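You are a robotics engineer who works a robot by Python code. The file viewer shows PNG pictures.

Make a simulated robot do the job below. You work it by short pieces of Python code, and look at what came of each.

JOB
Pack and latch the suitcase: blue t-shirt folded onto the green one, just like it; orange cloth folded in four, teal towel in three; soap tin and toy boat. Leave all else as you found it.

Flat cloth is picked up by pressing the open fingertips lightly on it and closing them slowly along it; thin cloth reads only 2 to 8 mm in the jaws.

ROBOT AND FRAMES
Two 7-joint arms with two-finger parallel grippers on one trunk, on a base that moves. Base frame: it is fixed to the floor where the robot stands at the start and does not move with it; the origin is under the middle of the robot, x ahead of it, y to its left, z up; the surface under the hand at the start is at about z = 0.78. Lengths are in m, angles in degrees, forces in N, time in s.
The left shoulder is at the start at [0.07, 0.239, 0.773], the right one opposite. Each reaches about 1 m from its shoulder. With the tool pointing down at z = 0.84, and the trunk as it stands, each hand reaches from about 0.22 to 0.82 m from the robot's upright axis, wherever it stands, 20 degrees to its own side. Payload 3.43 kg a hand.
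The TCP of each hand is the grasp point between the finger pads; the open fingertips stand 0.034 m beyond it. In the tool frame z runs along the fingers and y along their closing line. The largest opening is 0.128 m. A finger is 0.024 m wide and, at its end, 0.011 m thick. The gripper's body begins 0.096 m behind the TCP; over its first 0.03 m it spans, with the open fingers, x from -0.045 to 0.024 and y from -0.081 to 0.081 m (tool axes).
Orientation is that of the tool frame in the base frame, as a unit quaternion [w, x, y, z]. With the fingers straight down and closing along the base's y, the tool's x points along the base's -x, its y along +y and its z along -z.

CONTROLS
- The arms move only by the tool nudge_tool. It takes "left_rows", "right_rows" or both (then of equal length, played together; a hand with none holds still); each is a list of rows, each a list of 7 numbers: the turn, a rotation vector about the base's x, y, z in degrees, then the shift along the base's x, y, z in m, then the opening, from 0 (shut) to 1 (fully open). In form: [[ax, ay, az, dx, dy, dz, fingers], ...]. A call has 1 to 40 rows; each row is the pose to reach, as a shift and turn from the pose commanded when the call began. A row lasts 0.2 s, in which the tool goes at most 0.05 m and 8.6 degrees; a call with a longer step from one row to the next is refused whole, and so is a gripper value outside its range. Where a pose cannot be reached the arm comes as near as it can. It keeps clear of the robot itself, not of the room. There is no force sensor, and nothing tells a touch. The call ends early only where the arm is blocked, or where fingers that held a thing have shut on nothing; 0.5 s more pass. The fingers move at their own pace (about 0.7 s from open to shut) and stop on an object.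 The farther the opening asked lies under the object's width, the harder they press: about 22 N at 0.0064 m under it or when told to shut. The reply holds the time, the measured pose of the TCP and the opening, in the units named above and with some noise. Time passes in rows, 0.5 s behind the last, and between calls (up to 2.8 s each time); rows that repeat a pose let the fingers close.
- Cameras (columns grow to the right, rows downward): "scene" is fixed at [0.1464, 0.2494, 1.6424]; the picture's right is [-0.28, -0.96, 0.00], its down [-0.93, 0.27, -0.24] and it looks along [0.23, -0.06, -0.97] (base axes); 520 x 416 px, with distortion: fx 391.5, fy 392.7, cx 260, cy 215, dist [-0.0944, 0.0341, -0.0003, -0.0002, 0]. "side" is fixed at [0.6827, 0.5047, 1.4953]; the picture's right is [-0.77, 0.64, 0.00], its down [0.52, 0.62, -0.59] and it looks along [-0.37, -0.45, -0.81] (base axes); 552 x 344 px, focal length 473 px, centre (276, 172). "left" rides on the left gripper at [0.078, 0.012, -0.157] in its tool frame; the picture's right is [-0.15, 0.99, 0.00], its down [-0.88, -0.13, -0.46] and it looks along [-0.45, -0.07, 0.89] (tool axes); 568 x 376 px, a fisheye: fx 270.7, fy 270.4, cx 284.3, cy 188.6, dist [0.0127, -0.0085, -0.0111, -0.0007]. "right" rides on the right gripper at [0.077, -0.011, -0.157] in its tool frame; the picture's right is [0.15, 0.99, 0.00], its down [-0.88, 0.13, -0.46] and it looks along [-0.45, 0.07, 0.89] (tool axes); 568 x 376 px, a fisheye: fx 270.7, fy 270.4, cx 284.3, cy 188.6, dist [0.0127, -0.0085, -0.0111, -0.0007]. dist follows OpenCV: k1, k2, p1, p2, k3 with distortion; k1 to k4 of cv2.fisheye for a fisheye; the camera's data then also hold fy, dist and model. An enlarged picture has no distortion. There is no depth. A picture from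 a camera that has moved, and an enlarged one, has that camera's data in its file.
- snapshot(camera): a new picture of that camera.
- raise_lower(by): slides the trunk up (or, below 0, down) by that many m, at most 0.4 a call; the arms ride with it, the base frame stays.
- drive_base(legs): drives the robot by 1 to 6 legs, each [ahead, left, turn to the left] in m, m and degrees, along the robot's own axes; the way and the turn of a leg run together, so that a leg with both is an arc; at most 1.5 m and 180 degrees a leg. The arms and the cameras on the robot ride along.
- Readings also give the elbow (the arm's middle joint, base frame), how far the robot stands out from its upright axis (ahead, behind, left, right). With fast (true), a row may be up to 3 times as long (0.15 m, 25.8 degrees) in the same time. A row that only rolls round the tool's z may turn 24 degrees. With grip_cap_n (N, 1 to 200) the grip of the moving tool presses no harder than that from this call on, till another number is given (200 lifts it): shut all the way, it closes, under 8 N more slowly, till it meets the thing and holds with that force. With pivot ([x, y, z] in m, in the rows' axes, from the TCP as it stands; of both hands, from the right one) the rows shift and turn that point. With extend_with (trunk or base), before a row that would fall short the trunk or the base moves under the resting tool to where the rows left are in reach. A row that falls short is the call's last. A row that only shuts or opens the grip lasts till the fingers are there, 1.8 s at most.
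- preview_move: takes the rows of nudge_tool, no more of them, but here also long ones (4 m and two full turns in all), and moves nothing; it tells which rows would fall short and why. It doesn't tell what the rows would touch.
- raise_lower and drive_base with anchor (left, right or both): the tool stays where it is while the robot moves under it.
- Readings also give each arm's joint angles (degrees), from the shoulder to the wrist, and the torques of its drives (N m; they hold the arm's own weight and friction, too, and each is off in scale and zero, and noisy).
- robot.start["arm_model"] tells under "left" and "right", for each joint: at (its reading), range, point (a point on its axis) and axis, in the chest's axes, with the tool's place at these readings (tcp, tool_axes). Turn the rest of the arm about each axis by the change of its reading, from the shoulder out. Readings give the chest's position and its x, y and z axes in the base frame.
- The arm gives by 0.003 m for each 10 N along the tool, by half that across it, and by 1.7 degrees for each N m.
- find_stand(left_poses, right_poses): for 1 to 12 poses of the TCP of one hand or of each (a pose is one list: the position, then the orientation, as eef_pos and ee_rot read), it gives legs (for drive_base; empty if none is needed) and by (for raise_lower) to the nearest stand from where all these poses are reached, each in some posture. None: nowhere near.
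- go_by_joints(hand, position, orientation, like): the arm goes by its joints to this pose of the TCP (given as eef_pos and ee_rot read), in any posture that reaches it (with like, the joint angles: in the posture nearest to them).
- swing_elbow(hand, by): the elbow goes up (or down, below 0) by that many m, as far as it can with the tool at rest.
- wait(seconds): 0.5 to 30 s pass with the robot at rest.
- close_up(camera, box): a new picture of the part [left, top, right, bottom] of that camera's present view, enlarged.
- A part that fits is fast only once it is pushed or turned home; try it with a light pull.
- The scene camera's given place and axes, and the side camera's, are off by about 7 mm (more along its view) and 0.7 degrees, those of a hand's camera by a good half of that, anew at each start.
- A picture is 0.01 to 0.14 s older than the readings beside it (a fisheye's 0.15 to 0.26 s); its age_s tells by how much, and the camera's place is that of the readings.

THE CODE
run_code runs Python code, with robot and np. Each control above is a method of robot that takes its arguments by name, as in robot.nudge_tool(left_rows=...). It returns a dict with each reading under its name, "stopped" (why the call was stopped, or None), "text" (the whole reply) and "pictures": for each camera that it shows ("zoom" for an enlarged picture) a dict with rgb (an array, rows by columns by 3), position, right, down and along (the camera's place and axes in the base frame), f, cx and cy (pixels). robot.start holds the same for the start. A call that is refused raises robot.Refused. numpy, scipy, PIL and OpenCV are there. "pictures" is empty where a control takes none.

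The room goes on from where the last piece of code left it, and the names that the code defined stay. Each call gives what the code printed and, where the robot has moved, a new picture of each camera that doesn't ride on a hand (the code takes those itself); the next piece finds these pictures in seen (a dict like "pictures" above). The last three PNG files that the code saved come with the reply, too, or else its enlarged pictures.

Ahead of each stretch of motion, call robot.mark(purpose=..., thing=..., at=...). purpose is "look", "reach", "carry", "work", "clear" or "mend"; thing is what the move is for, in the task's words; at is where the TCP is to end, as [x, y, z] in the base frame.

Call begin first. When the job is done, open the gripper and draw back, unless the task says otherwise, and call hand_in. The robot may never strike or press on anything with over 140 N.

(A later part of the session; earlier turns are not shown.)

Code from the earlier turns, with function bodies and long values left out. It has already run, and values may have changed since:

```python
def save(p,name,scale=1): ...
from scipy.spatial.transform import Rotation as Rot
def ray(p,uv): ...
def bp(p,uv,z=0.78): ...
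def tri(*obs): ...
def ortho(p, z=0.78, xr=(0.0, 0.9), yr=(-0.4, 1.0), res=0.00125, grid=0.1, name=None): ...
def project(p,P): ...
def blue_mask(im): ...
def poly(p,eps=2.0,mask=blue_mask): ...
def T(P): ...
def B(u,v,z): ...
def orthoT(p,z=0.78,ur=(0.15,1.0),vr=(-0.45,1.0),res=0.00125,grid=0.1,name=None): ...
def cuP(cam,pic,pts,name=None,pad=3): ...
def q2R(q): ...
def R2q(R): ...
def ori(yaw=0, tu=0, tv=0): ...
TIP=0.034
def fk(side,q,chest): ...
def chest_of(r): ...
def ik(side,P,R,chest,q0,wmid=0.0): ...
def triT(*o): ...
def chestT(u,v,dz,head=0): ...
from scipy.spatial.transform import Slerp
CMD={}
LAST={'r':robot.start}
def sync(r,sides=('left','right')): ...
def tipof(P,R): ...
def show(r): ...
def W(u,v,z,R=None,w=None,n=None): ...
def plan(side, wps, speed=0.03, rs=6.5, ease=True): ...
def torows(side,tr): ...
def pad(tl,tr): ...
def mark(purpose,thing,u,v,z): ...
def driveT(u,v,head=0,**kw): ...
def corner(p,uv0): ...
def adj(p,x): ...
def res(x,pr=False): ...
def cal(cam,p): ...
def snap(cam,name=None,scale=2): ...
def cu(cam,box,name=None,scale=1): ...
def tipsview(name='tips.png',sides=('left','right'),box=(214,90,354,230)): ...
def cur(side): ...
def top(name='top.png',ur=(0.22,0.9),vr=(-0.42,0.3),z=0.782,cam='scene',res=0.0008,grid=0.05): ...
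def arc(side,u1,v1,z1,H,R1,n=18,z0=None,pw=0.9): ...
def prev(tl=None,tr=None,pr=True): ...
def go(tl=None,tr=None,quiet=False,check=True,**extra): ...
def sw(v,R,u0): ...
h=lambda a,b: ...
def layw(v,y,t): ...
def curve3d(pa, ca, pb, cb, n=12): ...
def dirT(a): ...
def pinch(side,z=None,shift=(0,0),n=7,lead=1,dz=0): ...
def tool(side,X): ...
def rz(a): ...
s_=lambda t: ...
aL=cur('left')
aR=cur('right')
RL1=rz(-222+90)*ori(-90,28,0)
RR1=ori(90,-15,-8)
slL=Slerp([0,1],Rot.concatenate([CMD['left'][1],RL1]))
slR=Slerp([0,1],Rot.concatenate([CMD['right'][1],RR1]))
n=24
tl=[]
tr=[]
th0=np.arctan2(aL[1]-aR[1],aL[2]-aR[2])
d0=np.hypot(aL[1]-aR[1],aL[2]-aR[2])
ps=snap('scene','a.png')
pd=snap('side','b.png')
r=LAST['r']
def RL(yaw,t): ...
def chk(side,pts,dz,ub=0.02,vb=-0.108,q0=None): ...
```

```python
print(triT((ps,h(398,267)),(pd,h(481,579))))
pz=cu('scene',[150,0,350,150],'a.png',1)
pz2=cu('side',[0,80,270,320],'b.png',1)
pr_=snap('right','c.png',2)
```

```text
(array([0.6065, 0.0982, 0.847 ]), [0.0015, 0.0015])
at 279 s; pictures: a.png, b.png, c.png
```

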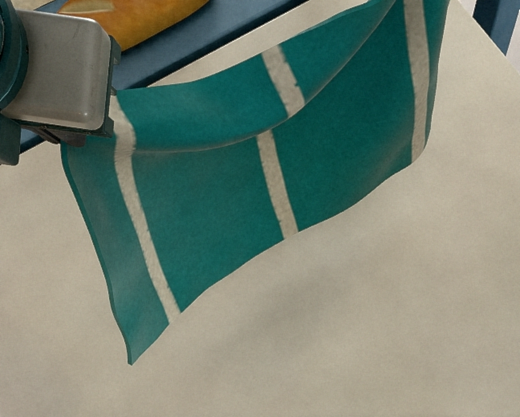

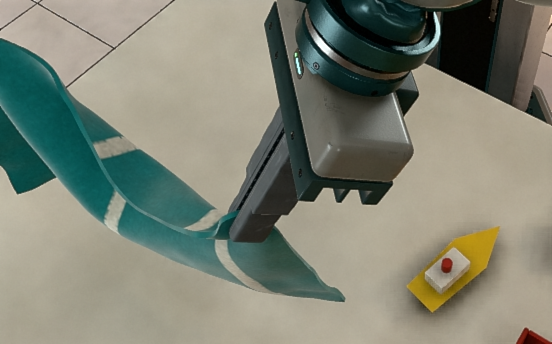

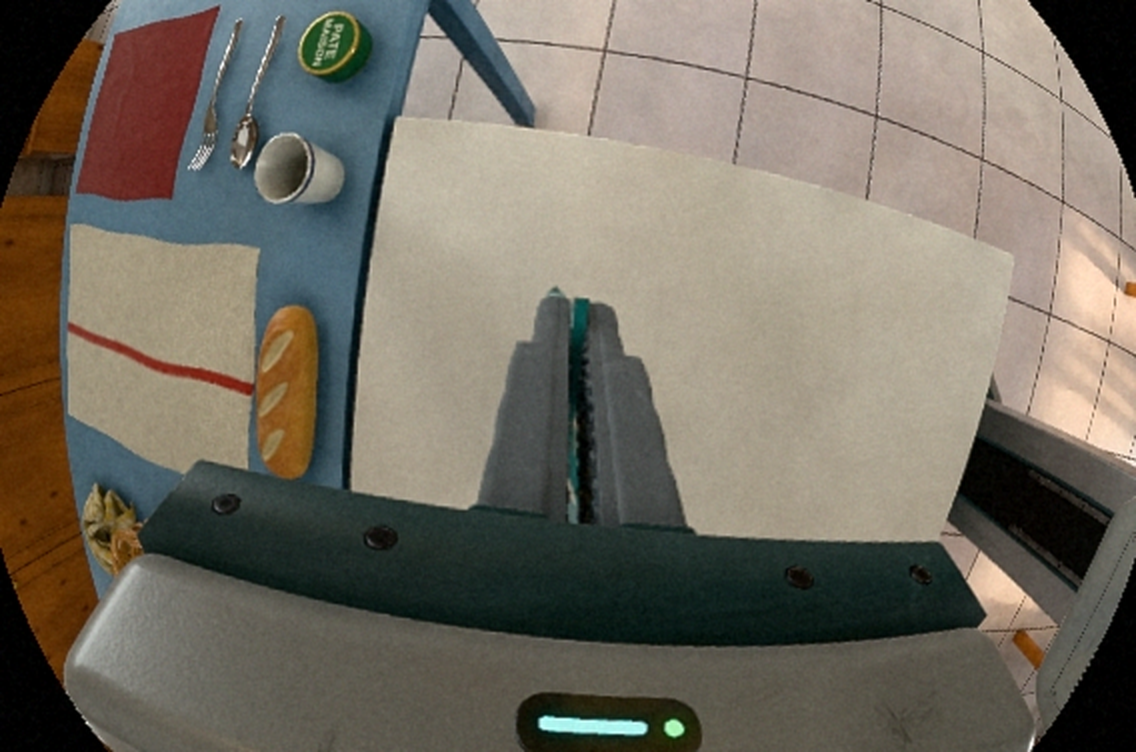

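```python
tl=plan('left',[W(0.745,0.072,1.04,RL(-218,28),n=5)])
tr=plan('right',[W(0.745,-0.292,1.04,ori(90,-12,-22),n=5)])
prev(tl,tr)
mark('carry','teal towel',0.50,0.07,0.79)
r=go(tl,tr)
ps=cu('scene',[150,0,370,150],'a.png',1);pd=snap('side','b.png')
```

```text
5 rows: every row is in reach
left tip [0.7445 0.0731 1.0393] err mm [-0.3  1.2 -0.6] deg 0.3 w 0.003 q [111.3, 41.9, -100.4, 94.9, 99.0, -65.5, -164.9] tq [24.49, -4.66, 10.37, -3.04, -0.12, 0.69, 0.09]
right tip [ 0.7446 -0.291   1.0396] err mm [-0.4  1.2 -0.4] deg 0.5 w 0.0045 q [114.6, 28.1, -104.4, 92.9, 86.2, -86.8, -29.6] tq [26.7, -2.1, 8.79, -2.6, -0.53, -0.06, -0.18]
base [ 0.0196 -0.1081] 0.1 chest z 1.1379 t 280.1
at 282 s; pictures: scene, side, a.png, b.png
```

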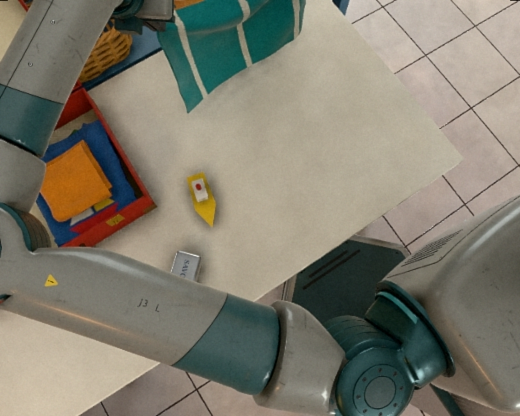

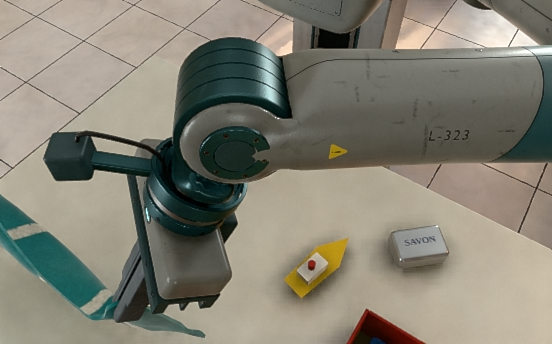

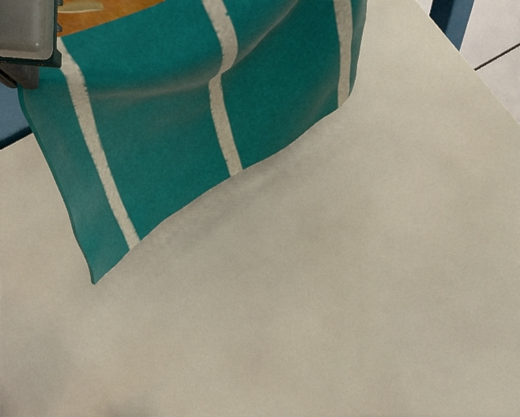

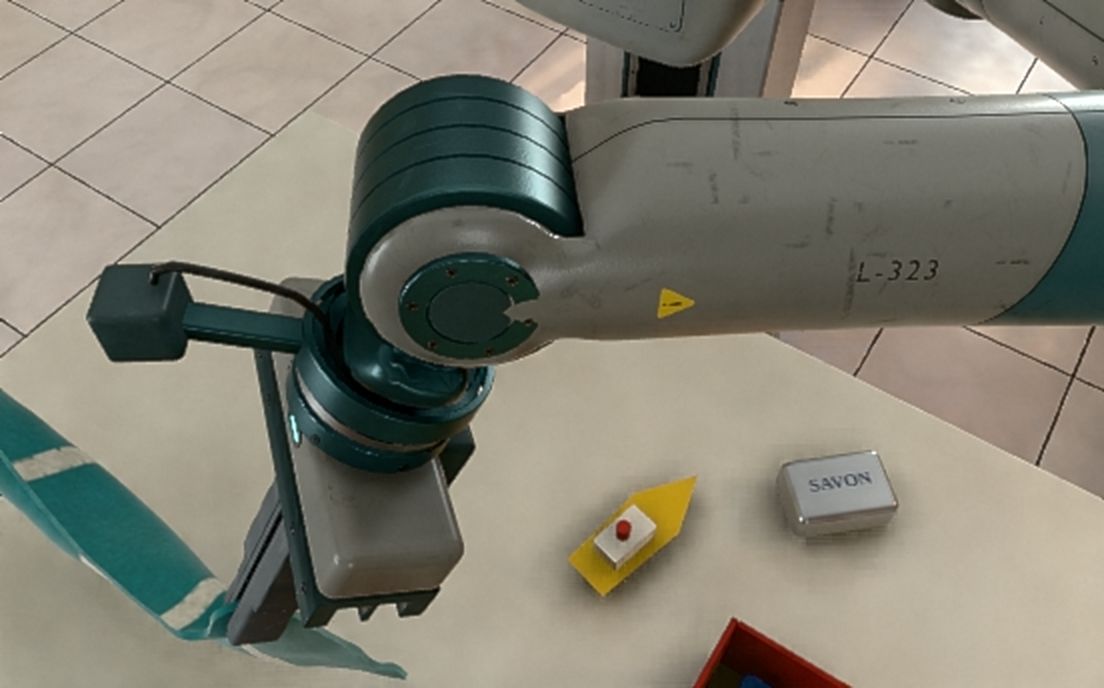

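```python
tl=plan('left',[W(0.715,0.072,1.005,n=2),W(0.62,0.072,0.965,RL(-218,28),n=4)],ease=False)
tr=plan('right',[W(0.715,-0.293,1.005,n=2),W(0.62,-0.296,0.965,ori(90,-10,-25),n=4)],ease=False)
r=go(tl,tr)
ps=cu('scene',[150,0,400,200],'a.png',2);pd=snap('side','b.png')
```

```text
left tip [0.6197 0.0727 0.965 ] err mm [-0.3  0.7 -0. ] deg 0.1 w 0.003 q [110.3, 51.9, -104.6, 122.4, 85.6, -60.9, -144.9] tq [20.24, -4.47, 9.85, -2.46, -0.08, 0.48, 0.03]
right tip [ 0.6201 -0.2949  0.9645] err mm [ 0.1  1.1 -0.5] deg 0.1 w 0.0045 q [112.9, 36.8, -106.8, 123.5, 77.5, -85.0, -5.6] tq [22.01, -2.03, 8.68, -1.72, -0.42, -0.14, -0.16]
base [ 0.0196 -0.1081] 0.0 chest z 1.1377 t 285.2
at 286 s; pictures: scene, side, a.png, b.png
```

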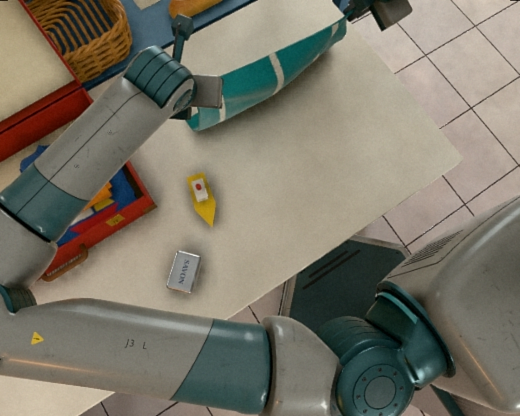

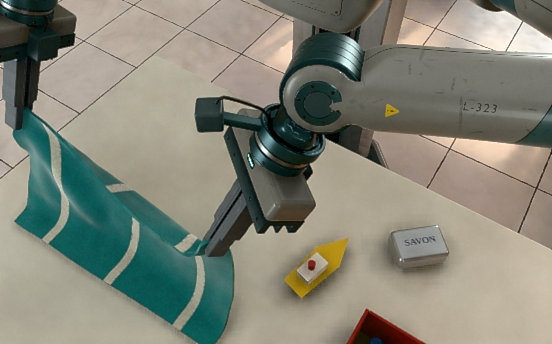

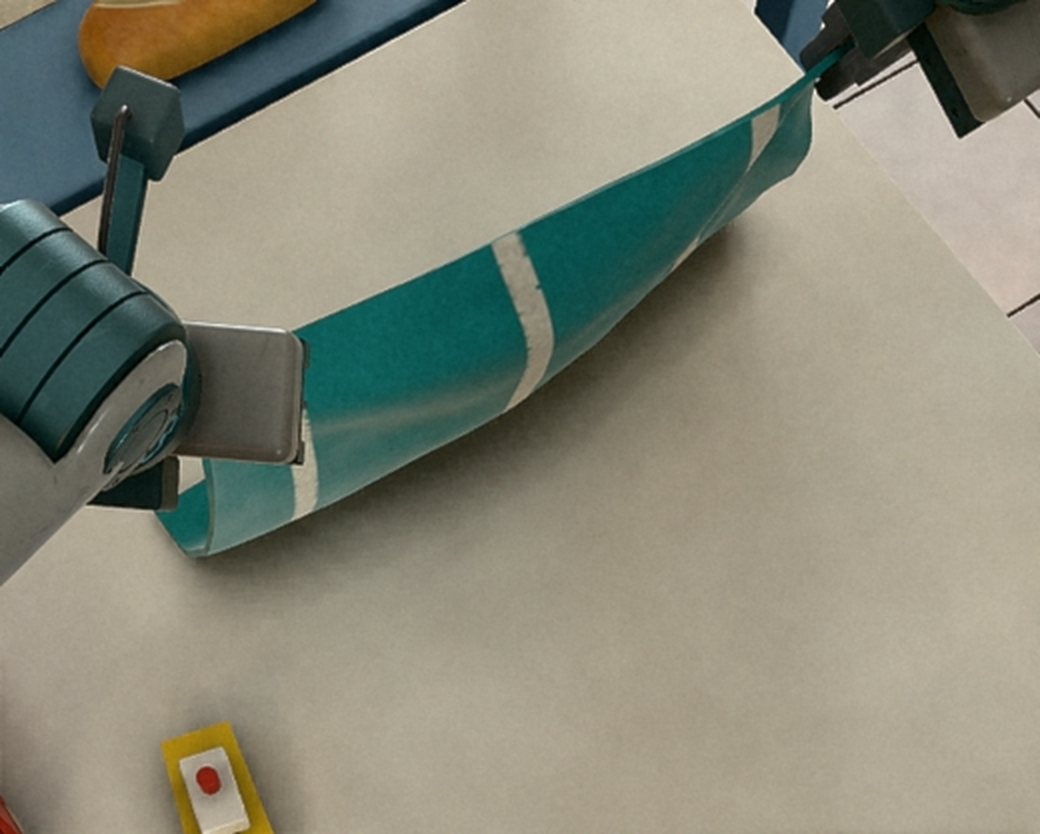

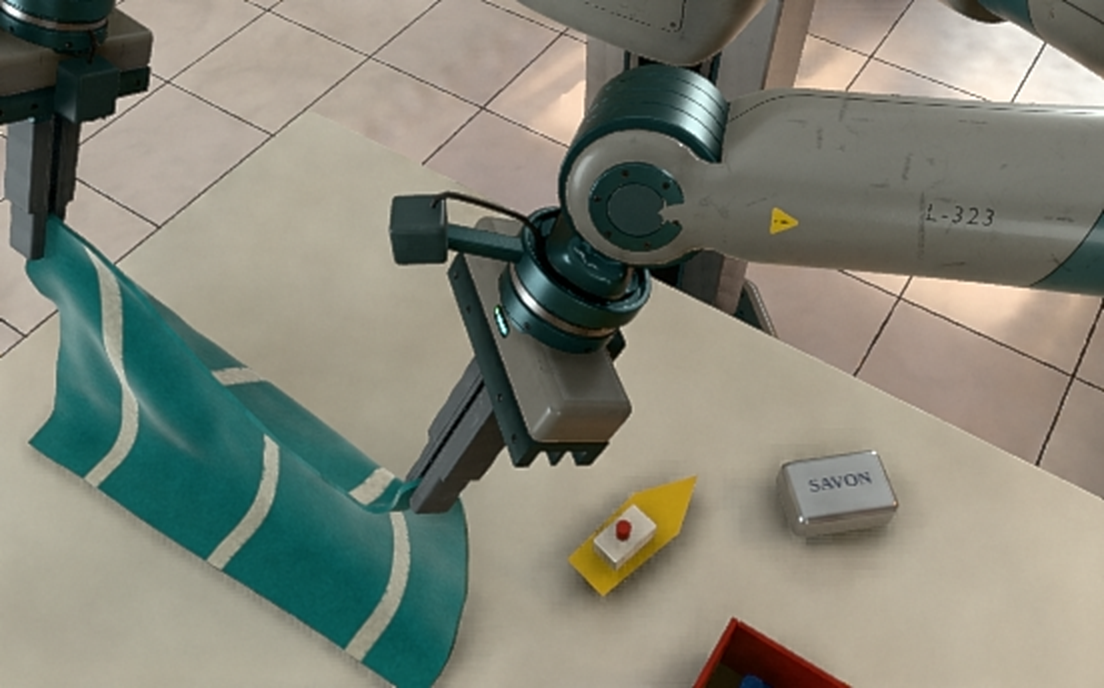

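```python
for x in [(28,442),(90,485),(213,566),(350,655)]: print(T(bp(pd,h(*x),0.784)))
for ub in (0.02,-0.04):
  for dz in (0.365,0.2):
    print(ub,dz)
    for u,t in ((0.45,15),(0.45,28)):
        chk('left',[(u,0.072,0.79,RL(-212,t))],dz,ub);chk('right',[(u,-0.296,0.79,ori(90,-3,-t))],dz,ub)
```

```text
[ 0.7049 -0.3145  0.784 ]
[ 0.7029 -0.2376  0.784 ]
[ 0.6968 -0.1005  0.784 ]
[0.69   0.0355 0.784 ]
0.02 0.365
left (0.45, 0.072, 0.79) [  86.3   50.7 -105.3  143.1   60.4  -74.2 -115.1] 0.0
right (0.45, -0.296, 0.79) [  90.    41.2 -110.   143.7   60.   -85.2   15.8] 0.0
left (0.45, 0.072, 0.79) [  55.5   57.7  -73.3  144.    53.2  -77.9 -129.8] 22.9
right (0.45, -0.296, 0.79) [  60.3   39.4  -79.7  144.    48.  -111.4    4.1] 30.5
0.02 0.2
left (0.45, 0.072, 0.79) [ 111.5   51.5  -98.9  143.5   91.5  -76.4 -119.5] 0.0
right (0.45, -0.296, 0.79) [ 114.8   42.5 -102.   144.    90.8  -83.9    9.9] 0.6
left (0.45, 0.072, 0.79) [  84.8   56.   -68.1  144.    87.6  -86.8 -125.5] 29.6
right (0.45, -0.296, 0.79) [  97.8   40.1  -82.4  144.    86.8 -102.2   12.5] 35.7
-0.04 0.365
left (0.45, 0.072, 0.79) [  88.4   49.2 -105.2  133.    65.4  -70.1 -123.5] 0.0
right (0.45, -0.296, 0.79) [  90.5   41.6 -108.   133.9   63.1  -81.5    5.9] 0.0
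left (0.45, 0.072, 0.79) [  80.2   56.1 -101.8  140.1   46.7  -66.2 -119.1] 0.0
right (0.45, -0.296, 0.79) [  86.4   41.5 -110.3  142.1   43.8  -88.5   15.4] 0.0
-0.04 0.2
left (0.45, 0.072, 0.79) [ 109.4   50.   -99.4  133.4   91.3  -76.1 -128.2] 0.0
right (0.45, -0.296, 0.79) [ 112.7   42.5 -102.7  134.3   89.   -83.7    0.4] 0.0
left (0.45, 0.072, 0.79) [ 105.7   56.9  -97.2  142.5   76.7  -70.6 -122.6] 0.0
right (0.45, -0.296, 0.79) [ 111.6   42.4 -103.1  144.    74.3  -86.4   11.5] 1.9
at 286 s; pictures: none, as the robot has not moved
```

```python
tl=plan('left',[W(0.53,0.070,0.905,RL(-218,24),n=4),W(0.47,0.070,0.825,RL(-218,17),n=4),W(0.452,0.070,0.79,RL(-218,13),n=3)])
tr=plan('right',[W(0.53,-0.297,0.905,ori(90,-6,-20),n=4),W(0.47,-0.297,0.825,ori(90,-3,-15),n=4),W(0.455,-0.297,0.79,ori(90,0,-12),n=3)])
r=go(tl,tr)
top('a.png',ur=(0.3,0.85),vr=(-0.42,0.25));pd=snap('side','b.png');tipsview('c.png')
```

```text
left tip [0.4508 0.0707 0.7916] err mm [-1.1  0.8  1.6] deg 0.3 w 0.003 q [95.1, 48.4, -114.3, 141.9, 63.9, -67.7, -119.6] tq [16.1, -2.24, 6.65, 1.15, 0.33, 0.21, 0.05]
right tip [ 0.4543 -0.2969  0.7902] err mm [-0.7  0.2  0.2] deg 0.3 w 0.0045 q [94.8, 43.6, -114.1, 142.5, 63.0, -77.3, 13.0] tq [19.25, -0.91, 6.43, 2.24, -0.05, -0.04, -0.33]
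base [ 0.0196 -0.1081] 0.1 chest z 1.1381 t 289.0
at 289 s; pictures: scene, side, a.png, b.png, c.png
```

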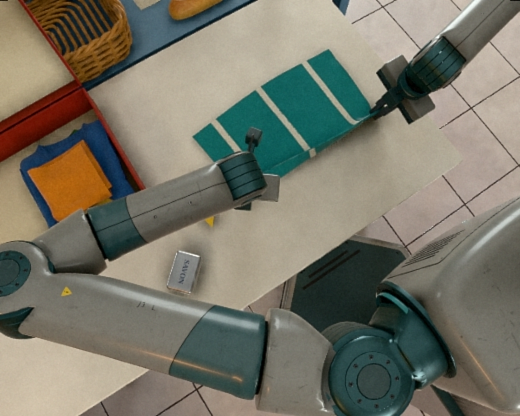

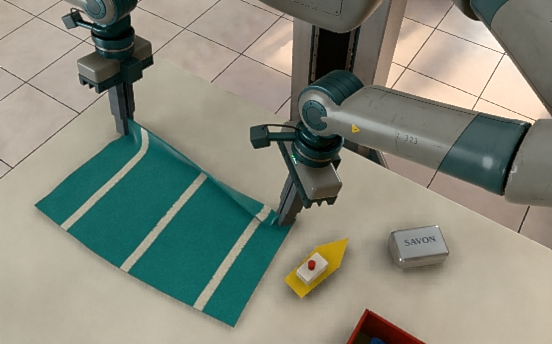

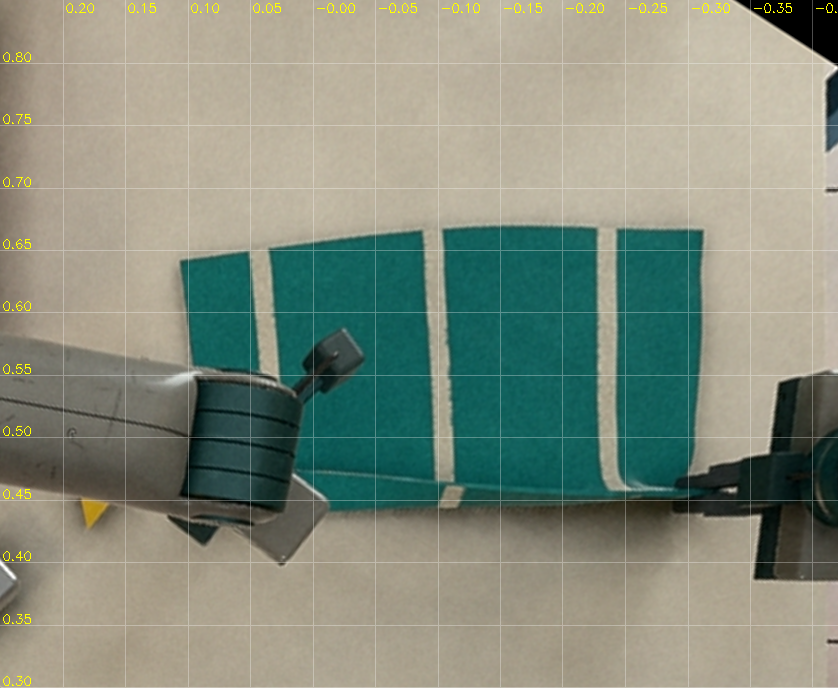

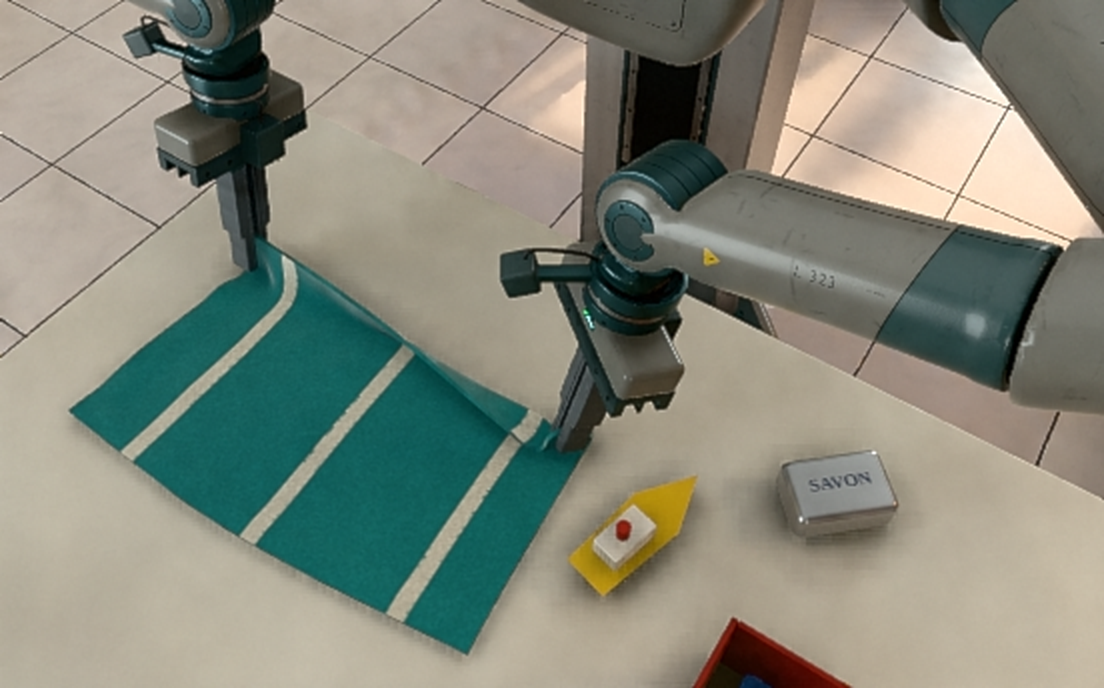

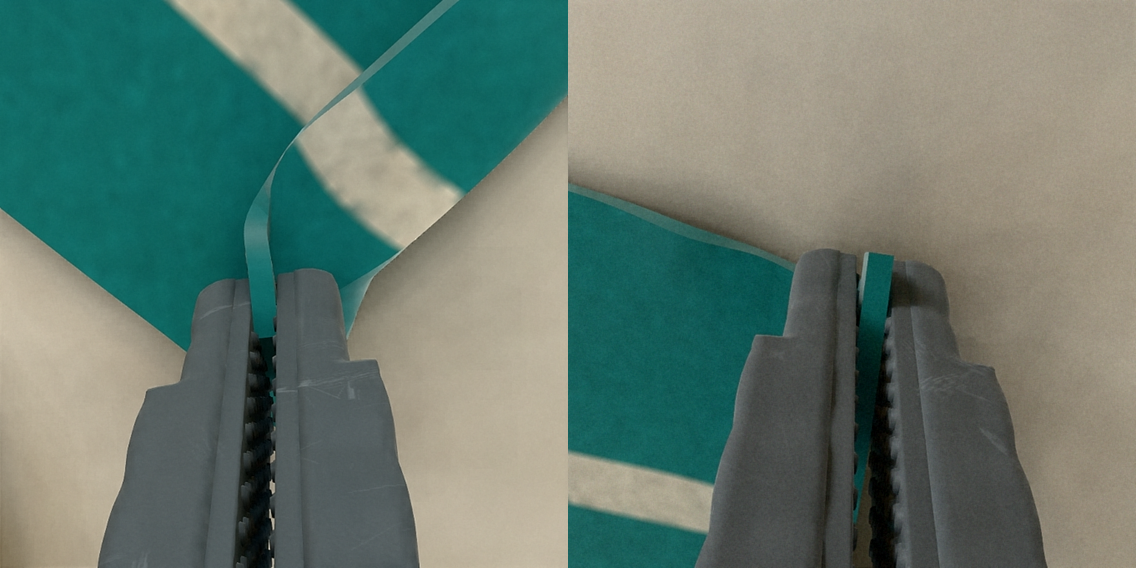

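```python
def RL2(yaw,tv,tu=0): return ori(yaw,tu,tv)
for ub,vb,dz in ((-0.06,-0.108,0.365),(-0.06,-0.108,0.2)):
    print(ub,vb,dz)
    chk('left',[(0.425,0.085,0.79,ori(-250,0,-20)),(0.425,0.085,0.79,ori(-250,0,-32)),(0.64,0.10,0.79,ori(-180)),(0.64,-0.03,0.92,ori(-180)),(0.64,-0.17,0.79,ori(-180,25)),(0.66,-0.31,0.79,ori(-180)),(0.66,-0.17,0.92,ori(-180)),(0.66,-0.04,0.79,ori(-180,-25))],dz,ub,vb)
    chk('right',[(0.43,-0.297,0.79,ori(90,0,-30)),(0.43,0.08,0.79,ori(0)),(0.43,-0.03,0.92,ori(0)),(0.43,-0.17,0.79,ori(0,25)),(0.44,-0.31,0.79,ori(0)),(0.44,-0.17,0.92,ori(0)),(0.44,-0.04,0.79,ori(0,-25))],dz,ub,vb)
```

```text
-0.06 -0.108 0.365
left (0.425, 0.085, 0.79) [  96.1   43.3 -117.7  138.7   54.4  -74.6 -147. ] 0.0
left (0.425, 0.085, 0.79) [  82.7   45.2 -108.7  144.    37.6  -87.9 -145.2] 6.4
left (0.64, 0.1, 0.79) [  83.1   31.1  -90.6   78.    85.2  -84.8 -132.8] 0.0
left (0.64, -0.03, 0.92) [  96.5   17.7  -93.6   73.5   96.6  -90.2 -124.4] 0.0
left (0.64, -0.17, 0.79) [  82.8  -23.  -100.9   23.    77.9  -99.  -133.8] 0.1
left (0.66, -0.31, 0.79) [  82.8  -23.   -90.    23.9   84.5  -80.6 -132.9] 17.1
left (0.66, -0.17, 0.92) [  95.    -2.3  -91.5   50.9   95.1  -91.9 -126.8] 0.0
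left (0.66, -0.04, 0.79) [  75.7   25.6  -80.    70.9   95.4  -72.1 -138.8] 0.0
right (0.43, -0.297, 0.79) [  84.5   44.1 -109.6  143.6   39.4  -87.    15.5] 0.0
right (0.43, 0.08, 0.79) [ 82.2  -7.9 -93.4  86.1  82.6 -87.3  94.4] 0.0
right (0.43, -0.03, 0.92) [100.1   6.8 -93.8 103.1  99.4 -85.4  95.5] 0.0
right (0.43, -0.17, 0.79) [ 76.6  41.7 -90.6 121.2  81.4 -62.6  78.7] 0.0
right (0.44, -0.31, 0.79) [ 86.3  44.6 -98.7 121.   82.  -81.9  77.1] 0.0
right (0.44, -0.17, 0.92) [102.1  25.5 -96.7 115.3  99.5 -84.2  88.6] 0.0
right (0.44, -0.04, 0.79) [  92.6  -10.  -110.    84.4   96.3  -95.    92.9] 0.0
-0.06 -0.108 0.2
left (0.425, 0.085, 0.79) [ 113.9   46.3 -104.4  139.8   83.   -80.4 -156.3] 0.0
left (0.425, 0.085, 0.79) [  99.5   46.5  -88.8  144.    73.6  -93.7 -152.9] 17.9
left (0.64, 0.1, 0.79) [  99.5   31.   -93.5   77.8   97.9  -93.2 -133.2] 0.0
left (0.64, -0.03, 0.92) [ 111.4   14.1  -95.5   63.2  108.9  -99.1 -130.3] 0.0
left (0.64, -0.17, 0.79) [  99.1  -21.2 -104.5   28.1   92.6 -107.7 -134.6] 0.0
left (0.66, -0.31, 0.79) [  97.6  -23.   -90.    23.7   95.3  -90.5 -133. ] 17.4
left (0.66, -0.17, 0.92) [ 108.5   -8.2  -90.9   34.8  103.8 -102.9 -135.5] 0.0
left (0.66, -0.04, 0.79) [  90.1   26.3  -80.2   72.5  104.6  -81.3 -133.9] 0.0
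right (0.43, -0.297, 0.79) [105.6  45.3 -96.1 144.   73.3 -88.8   9.3] 8.8
right (0.43, 0.08, 0.79) [104.7  -8.  -93.8  85.7 105.2 -85.4  92.6] 0.0
right (0.43, -0.03, 0.92) [117.8   6.4 -91.   94.3 117.9 -90.2  87.6] 0.0
right (0.43, -0.17, 0.79) [ 96.3  41.9 -87.7 122.7 101.7 -68.4  80.4] 0.0
right (0.44, -0.31, 0.79) [107.7  44.5 -98.4 120.6 103.  -87.4  74.8] 0.0
right (0.44, -0.17, 0.92) [119.9  24.5 -94.5 106.4 118.4 -90.4  80.8] 0.0
right (0.44, -0.04, 0.79) [ 112.3   -9.3 -107.2   85.8  113.9  -97.4   87.8] 0.0
at 289 s; pictures: none, as the robot has not moved
```

```python
mark('work','teal towel',0.425,0.085,0.79)
r=driveT(-0.07,-0.108,0,anchor='both')
tl=plan('left',[W(0.424,0.082,0.794,ori(-255,0,-27),n=7)])
tr=plan('right',[W(0.438,-0.297,0.792,ori(90,0,-30),n=7)])
r=go(tl,tr)
top('a.png',ur=(0.3,0.85),vr=(-0.42,0.25));pd=snap('side','b.png');tipsview('c.png')
```

```text
left tip [0.4497 0.0701 0.7911] err mm [0. 0. 0.] deg 0.0 w 0.003 q [97.2, 45.8, -114.0, 126.7, 72.8, -62.5, -133.3] tq [19.22, -2.1, 8.45, -0.27, -0.04, 0.35, 0.0]
right tip [ 0.4529 -0.2972  0.7899] err mm [0. 0. 0.] deg 0.0 w 0.0045 q [96.6, 42.2, -113.3, 127.4, 69.5, -71.6, -0.8] tq [22.27, -0.98, 7.49, 1.13, -0.28, -0.18, -0.12]
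base [-0.0718 -0.1091] -0.1 chest z 1.1375 t 291.6
left tip [0.4242 0.0825 0.7936] err mm [ 0.3  0.4 -0.4] deg 0.3 w 0.003 q [98.6, 40.4, -123.5, 142.4, 44.2, -76.7, -142.8] tq [19.41, -1.44, 7.24, 1.65, -0.18, -0.19, 0.0]
right tip [ 0.4381 -0.2959  0.7915] err mm [ 0.2  1.1 -0.4] deg 0.3 w 0.0045 q [91.0, 42.9, -115.5, 141.5, 40.8, -81.7, 17.4] tq [18.96, -0.69, 7.45, 1.88, -0.46, -0.32, -0.24]
base [-0.0717 -0.1091] -0.1 chest z 1.1375 t 294.5
at 295 s; pictures: scene, side, a.png, b.png, c.png
```

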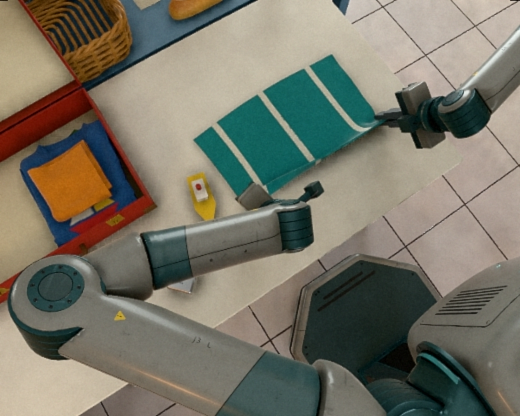

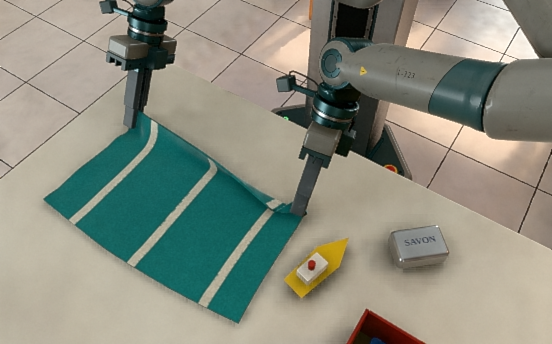

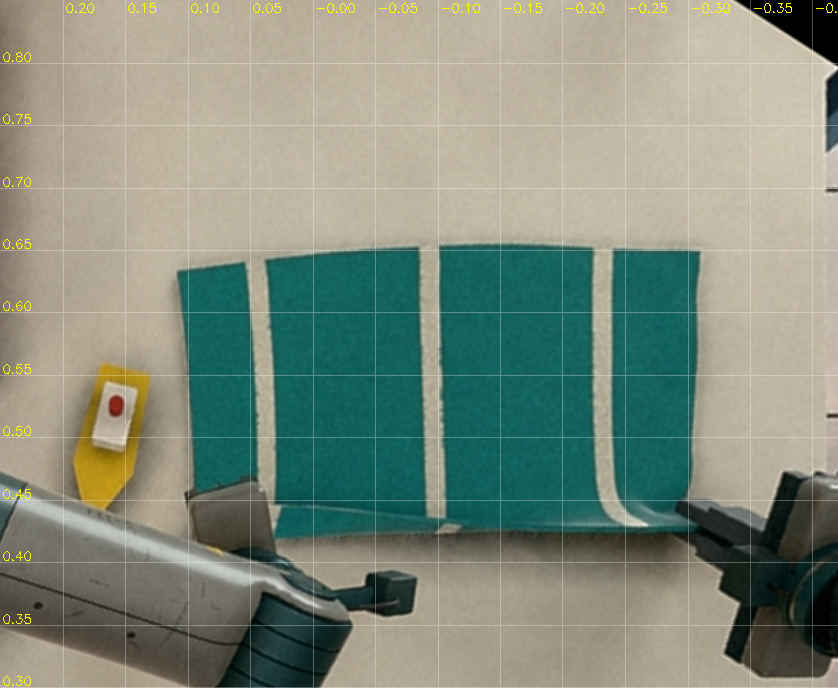

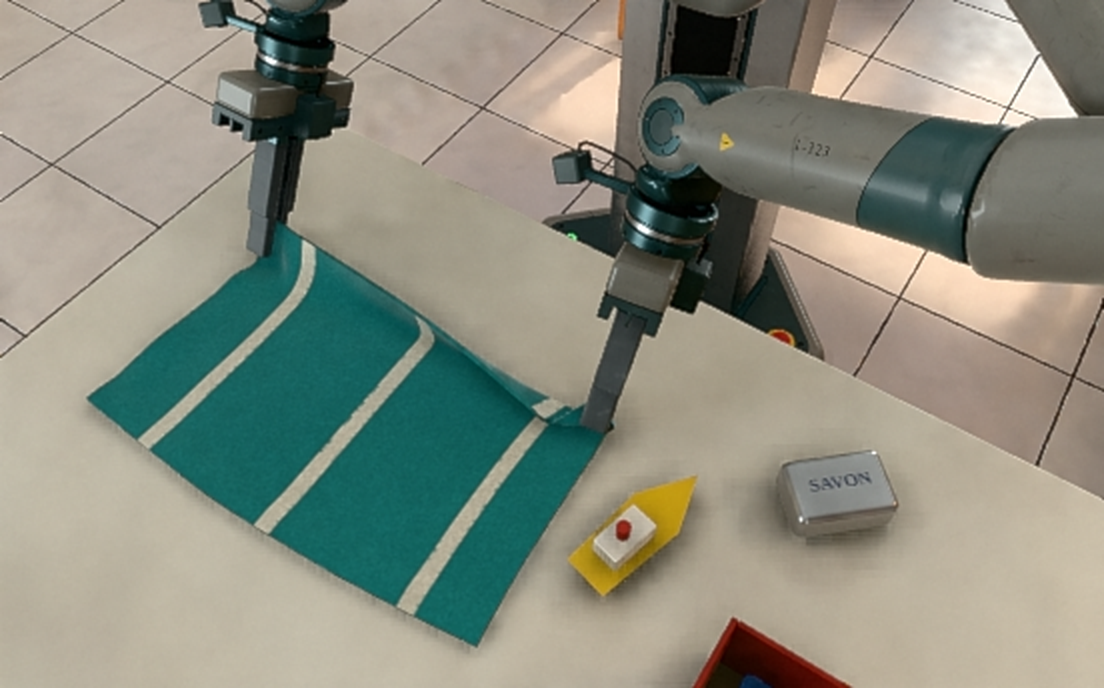

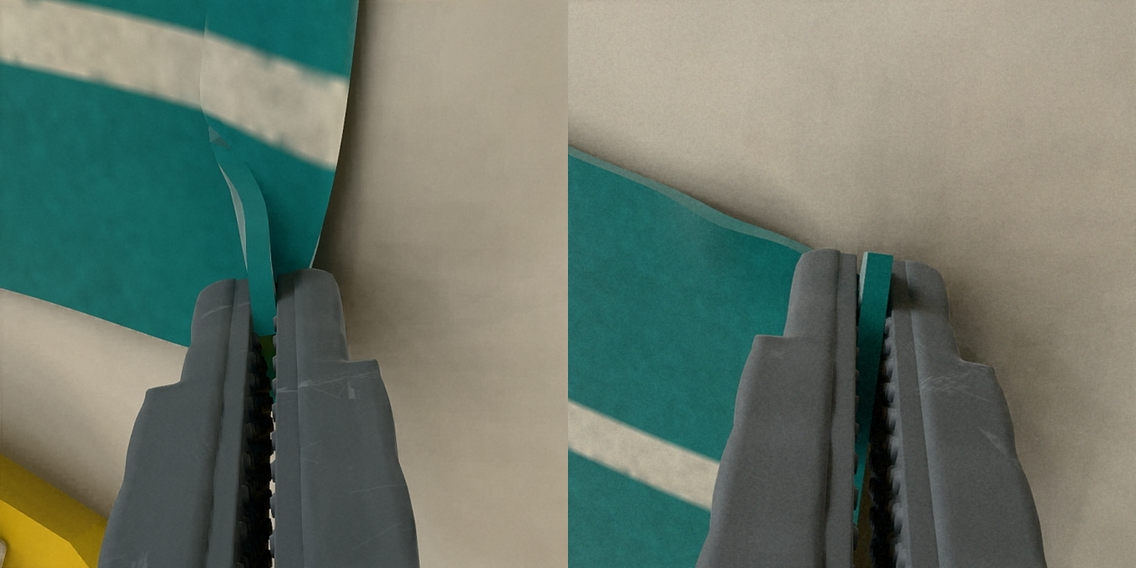

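```python
tl=plan('left',[W(0.412,0.099,0.818,ori(-262,0,-20),n=4),W(0.396,0.101,0.792,ori(-265,0,-15),n=4)])
tr=plan('right',[W(0.43,-0.297,0.797,ori(90,0,-27),n=4),W(0.420,-0.297,0.790,ori(90,0,-24),n=4)])
r=go(tl,tr)
top('a.png',ur=(0.3,0.85),vr=(-0.42,0.25));pd=snap('side','b.png');tipsview('c.png')
```

```text
left tip [0.3967 0.1008 0.7932] err mm [0.6 0.1 1.2] deg 0.6 w 0.003 q [104.5, 43.5, -126.0, 139.8, 59.9, -67.4, -162.6] tq [17.87, -2.54, 6.0, 0.5, 0.19, -0.92, 0.1]
right tip [ 0.4202 -0.2952  0.7905] err mm [0.1 1.7 0.4] deg 0.4 w 0.0045 q [92.8, 43.0, -115.3, 141.3, 48.1, -79.4, 15.7] tq [19.09, 0.88, 5.57, 1.1, -0.15, -1.05, -0.32]
base [-0.0717 -0.1091] -0.1 chest z 1.1382 t 296.7
at 297 s; pictures: scene, side, a.png, b.png, c.png
```

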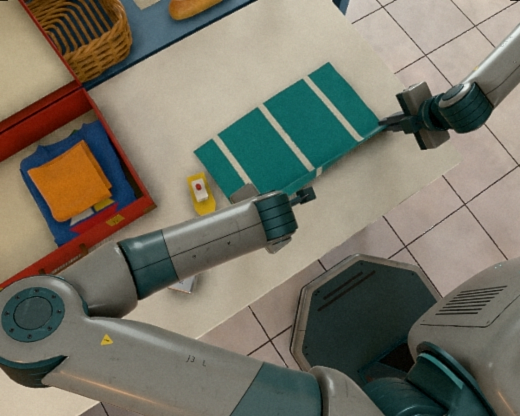

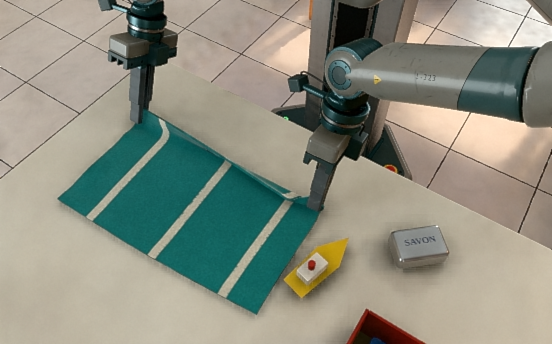

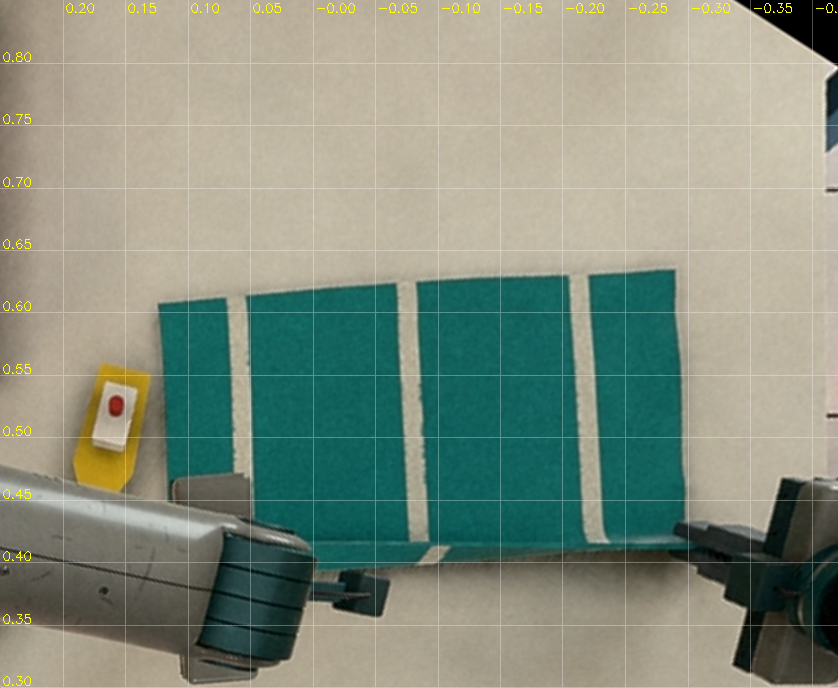

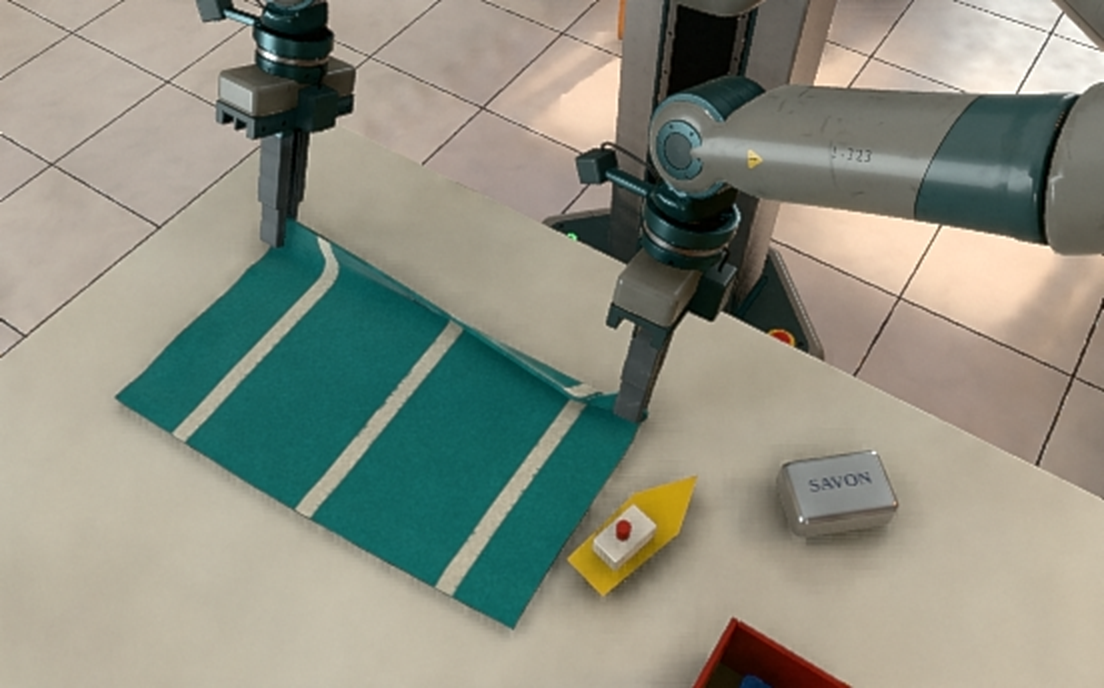

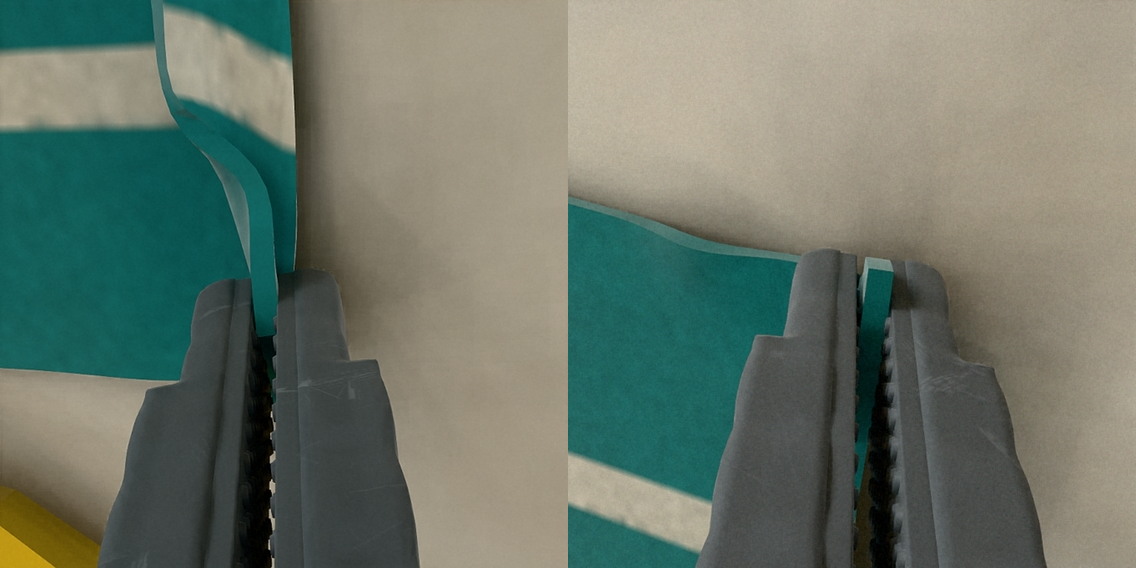

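```python
mark('clear','teal towel',0.40,0.07,0.86)
tl=plan('left',[W(0.402,0.066,0.793,ori(-265,0,-16),n=4),W(0.402,0.066,0.793,w=0.022,n=3),W(0.390,0.068,0.80,ori(-262,0,-12),w=0.03,n=2),W(0.385,0.07,0.86,ori(-250,0,-5),n=3)])
tr=plan('right',[W(0.418,-0.323,0.790,ori(90,0,-24),n=4),W(0.418,-0.323,0.792,w=0.022,n=3),W(0.400,-0.323,0.802,ori(90,0,-18),w=0.03,n=2),W(0.385,-0.32,0.86,ori(80,0,-8),n=3)])
r=go(tl,tr)
top('a.png',ur=(0.3,0.85),vr=(-0.42,0.25));pd=snap('side','b.png');tipsview('c.png',box=(164,20,404,230))
```

```text
left tip [0.3856 0.0705 0.8594] err mm [ 0.7  0.7 -0.6] deg 0.4 w 0.0297 q [111.3, 40.4, -117.7, 134.7, 86.8, -69.0, -158.2] tq [20.14, -3.25, 8.71, -1.36, 0.12, 0.02, 0.02]
right tip [ 0.3852 -0.319   0.8599] err mm [ 0.3  1.1 -0.1] deg 0.3 w 0.03 q [104.8, 48.1, -109.8, 137.8, 82.0, -76.8, 9.9] tq [19.95, -2.55, 8.01, 0.09, -0.04, -0.16, -0.09]
base [-0.0717 -0.1091] -0.1 chest z 1.137 t 300.1
at 300 s; pictures: scene, side, a.png, b.png, c.png
```

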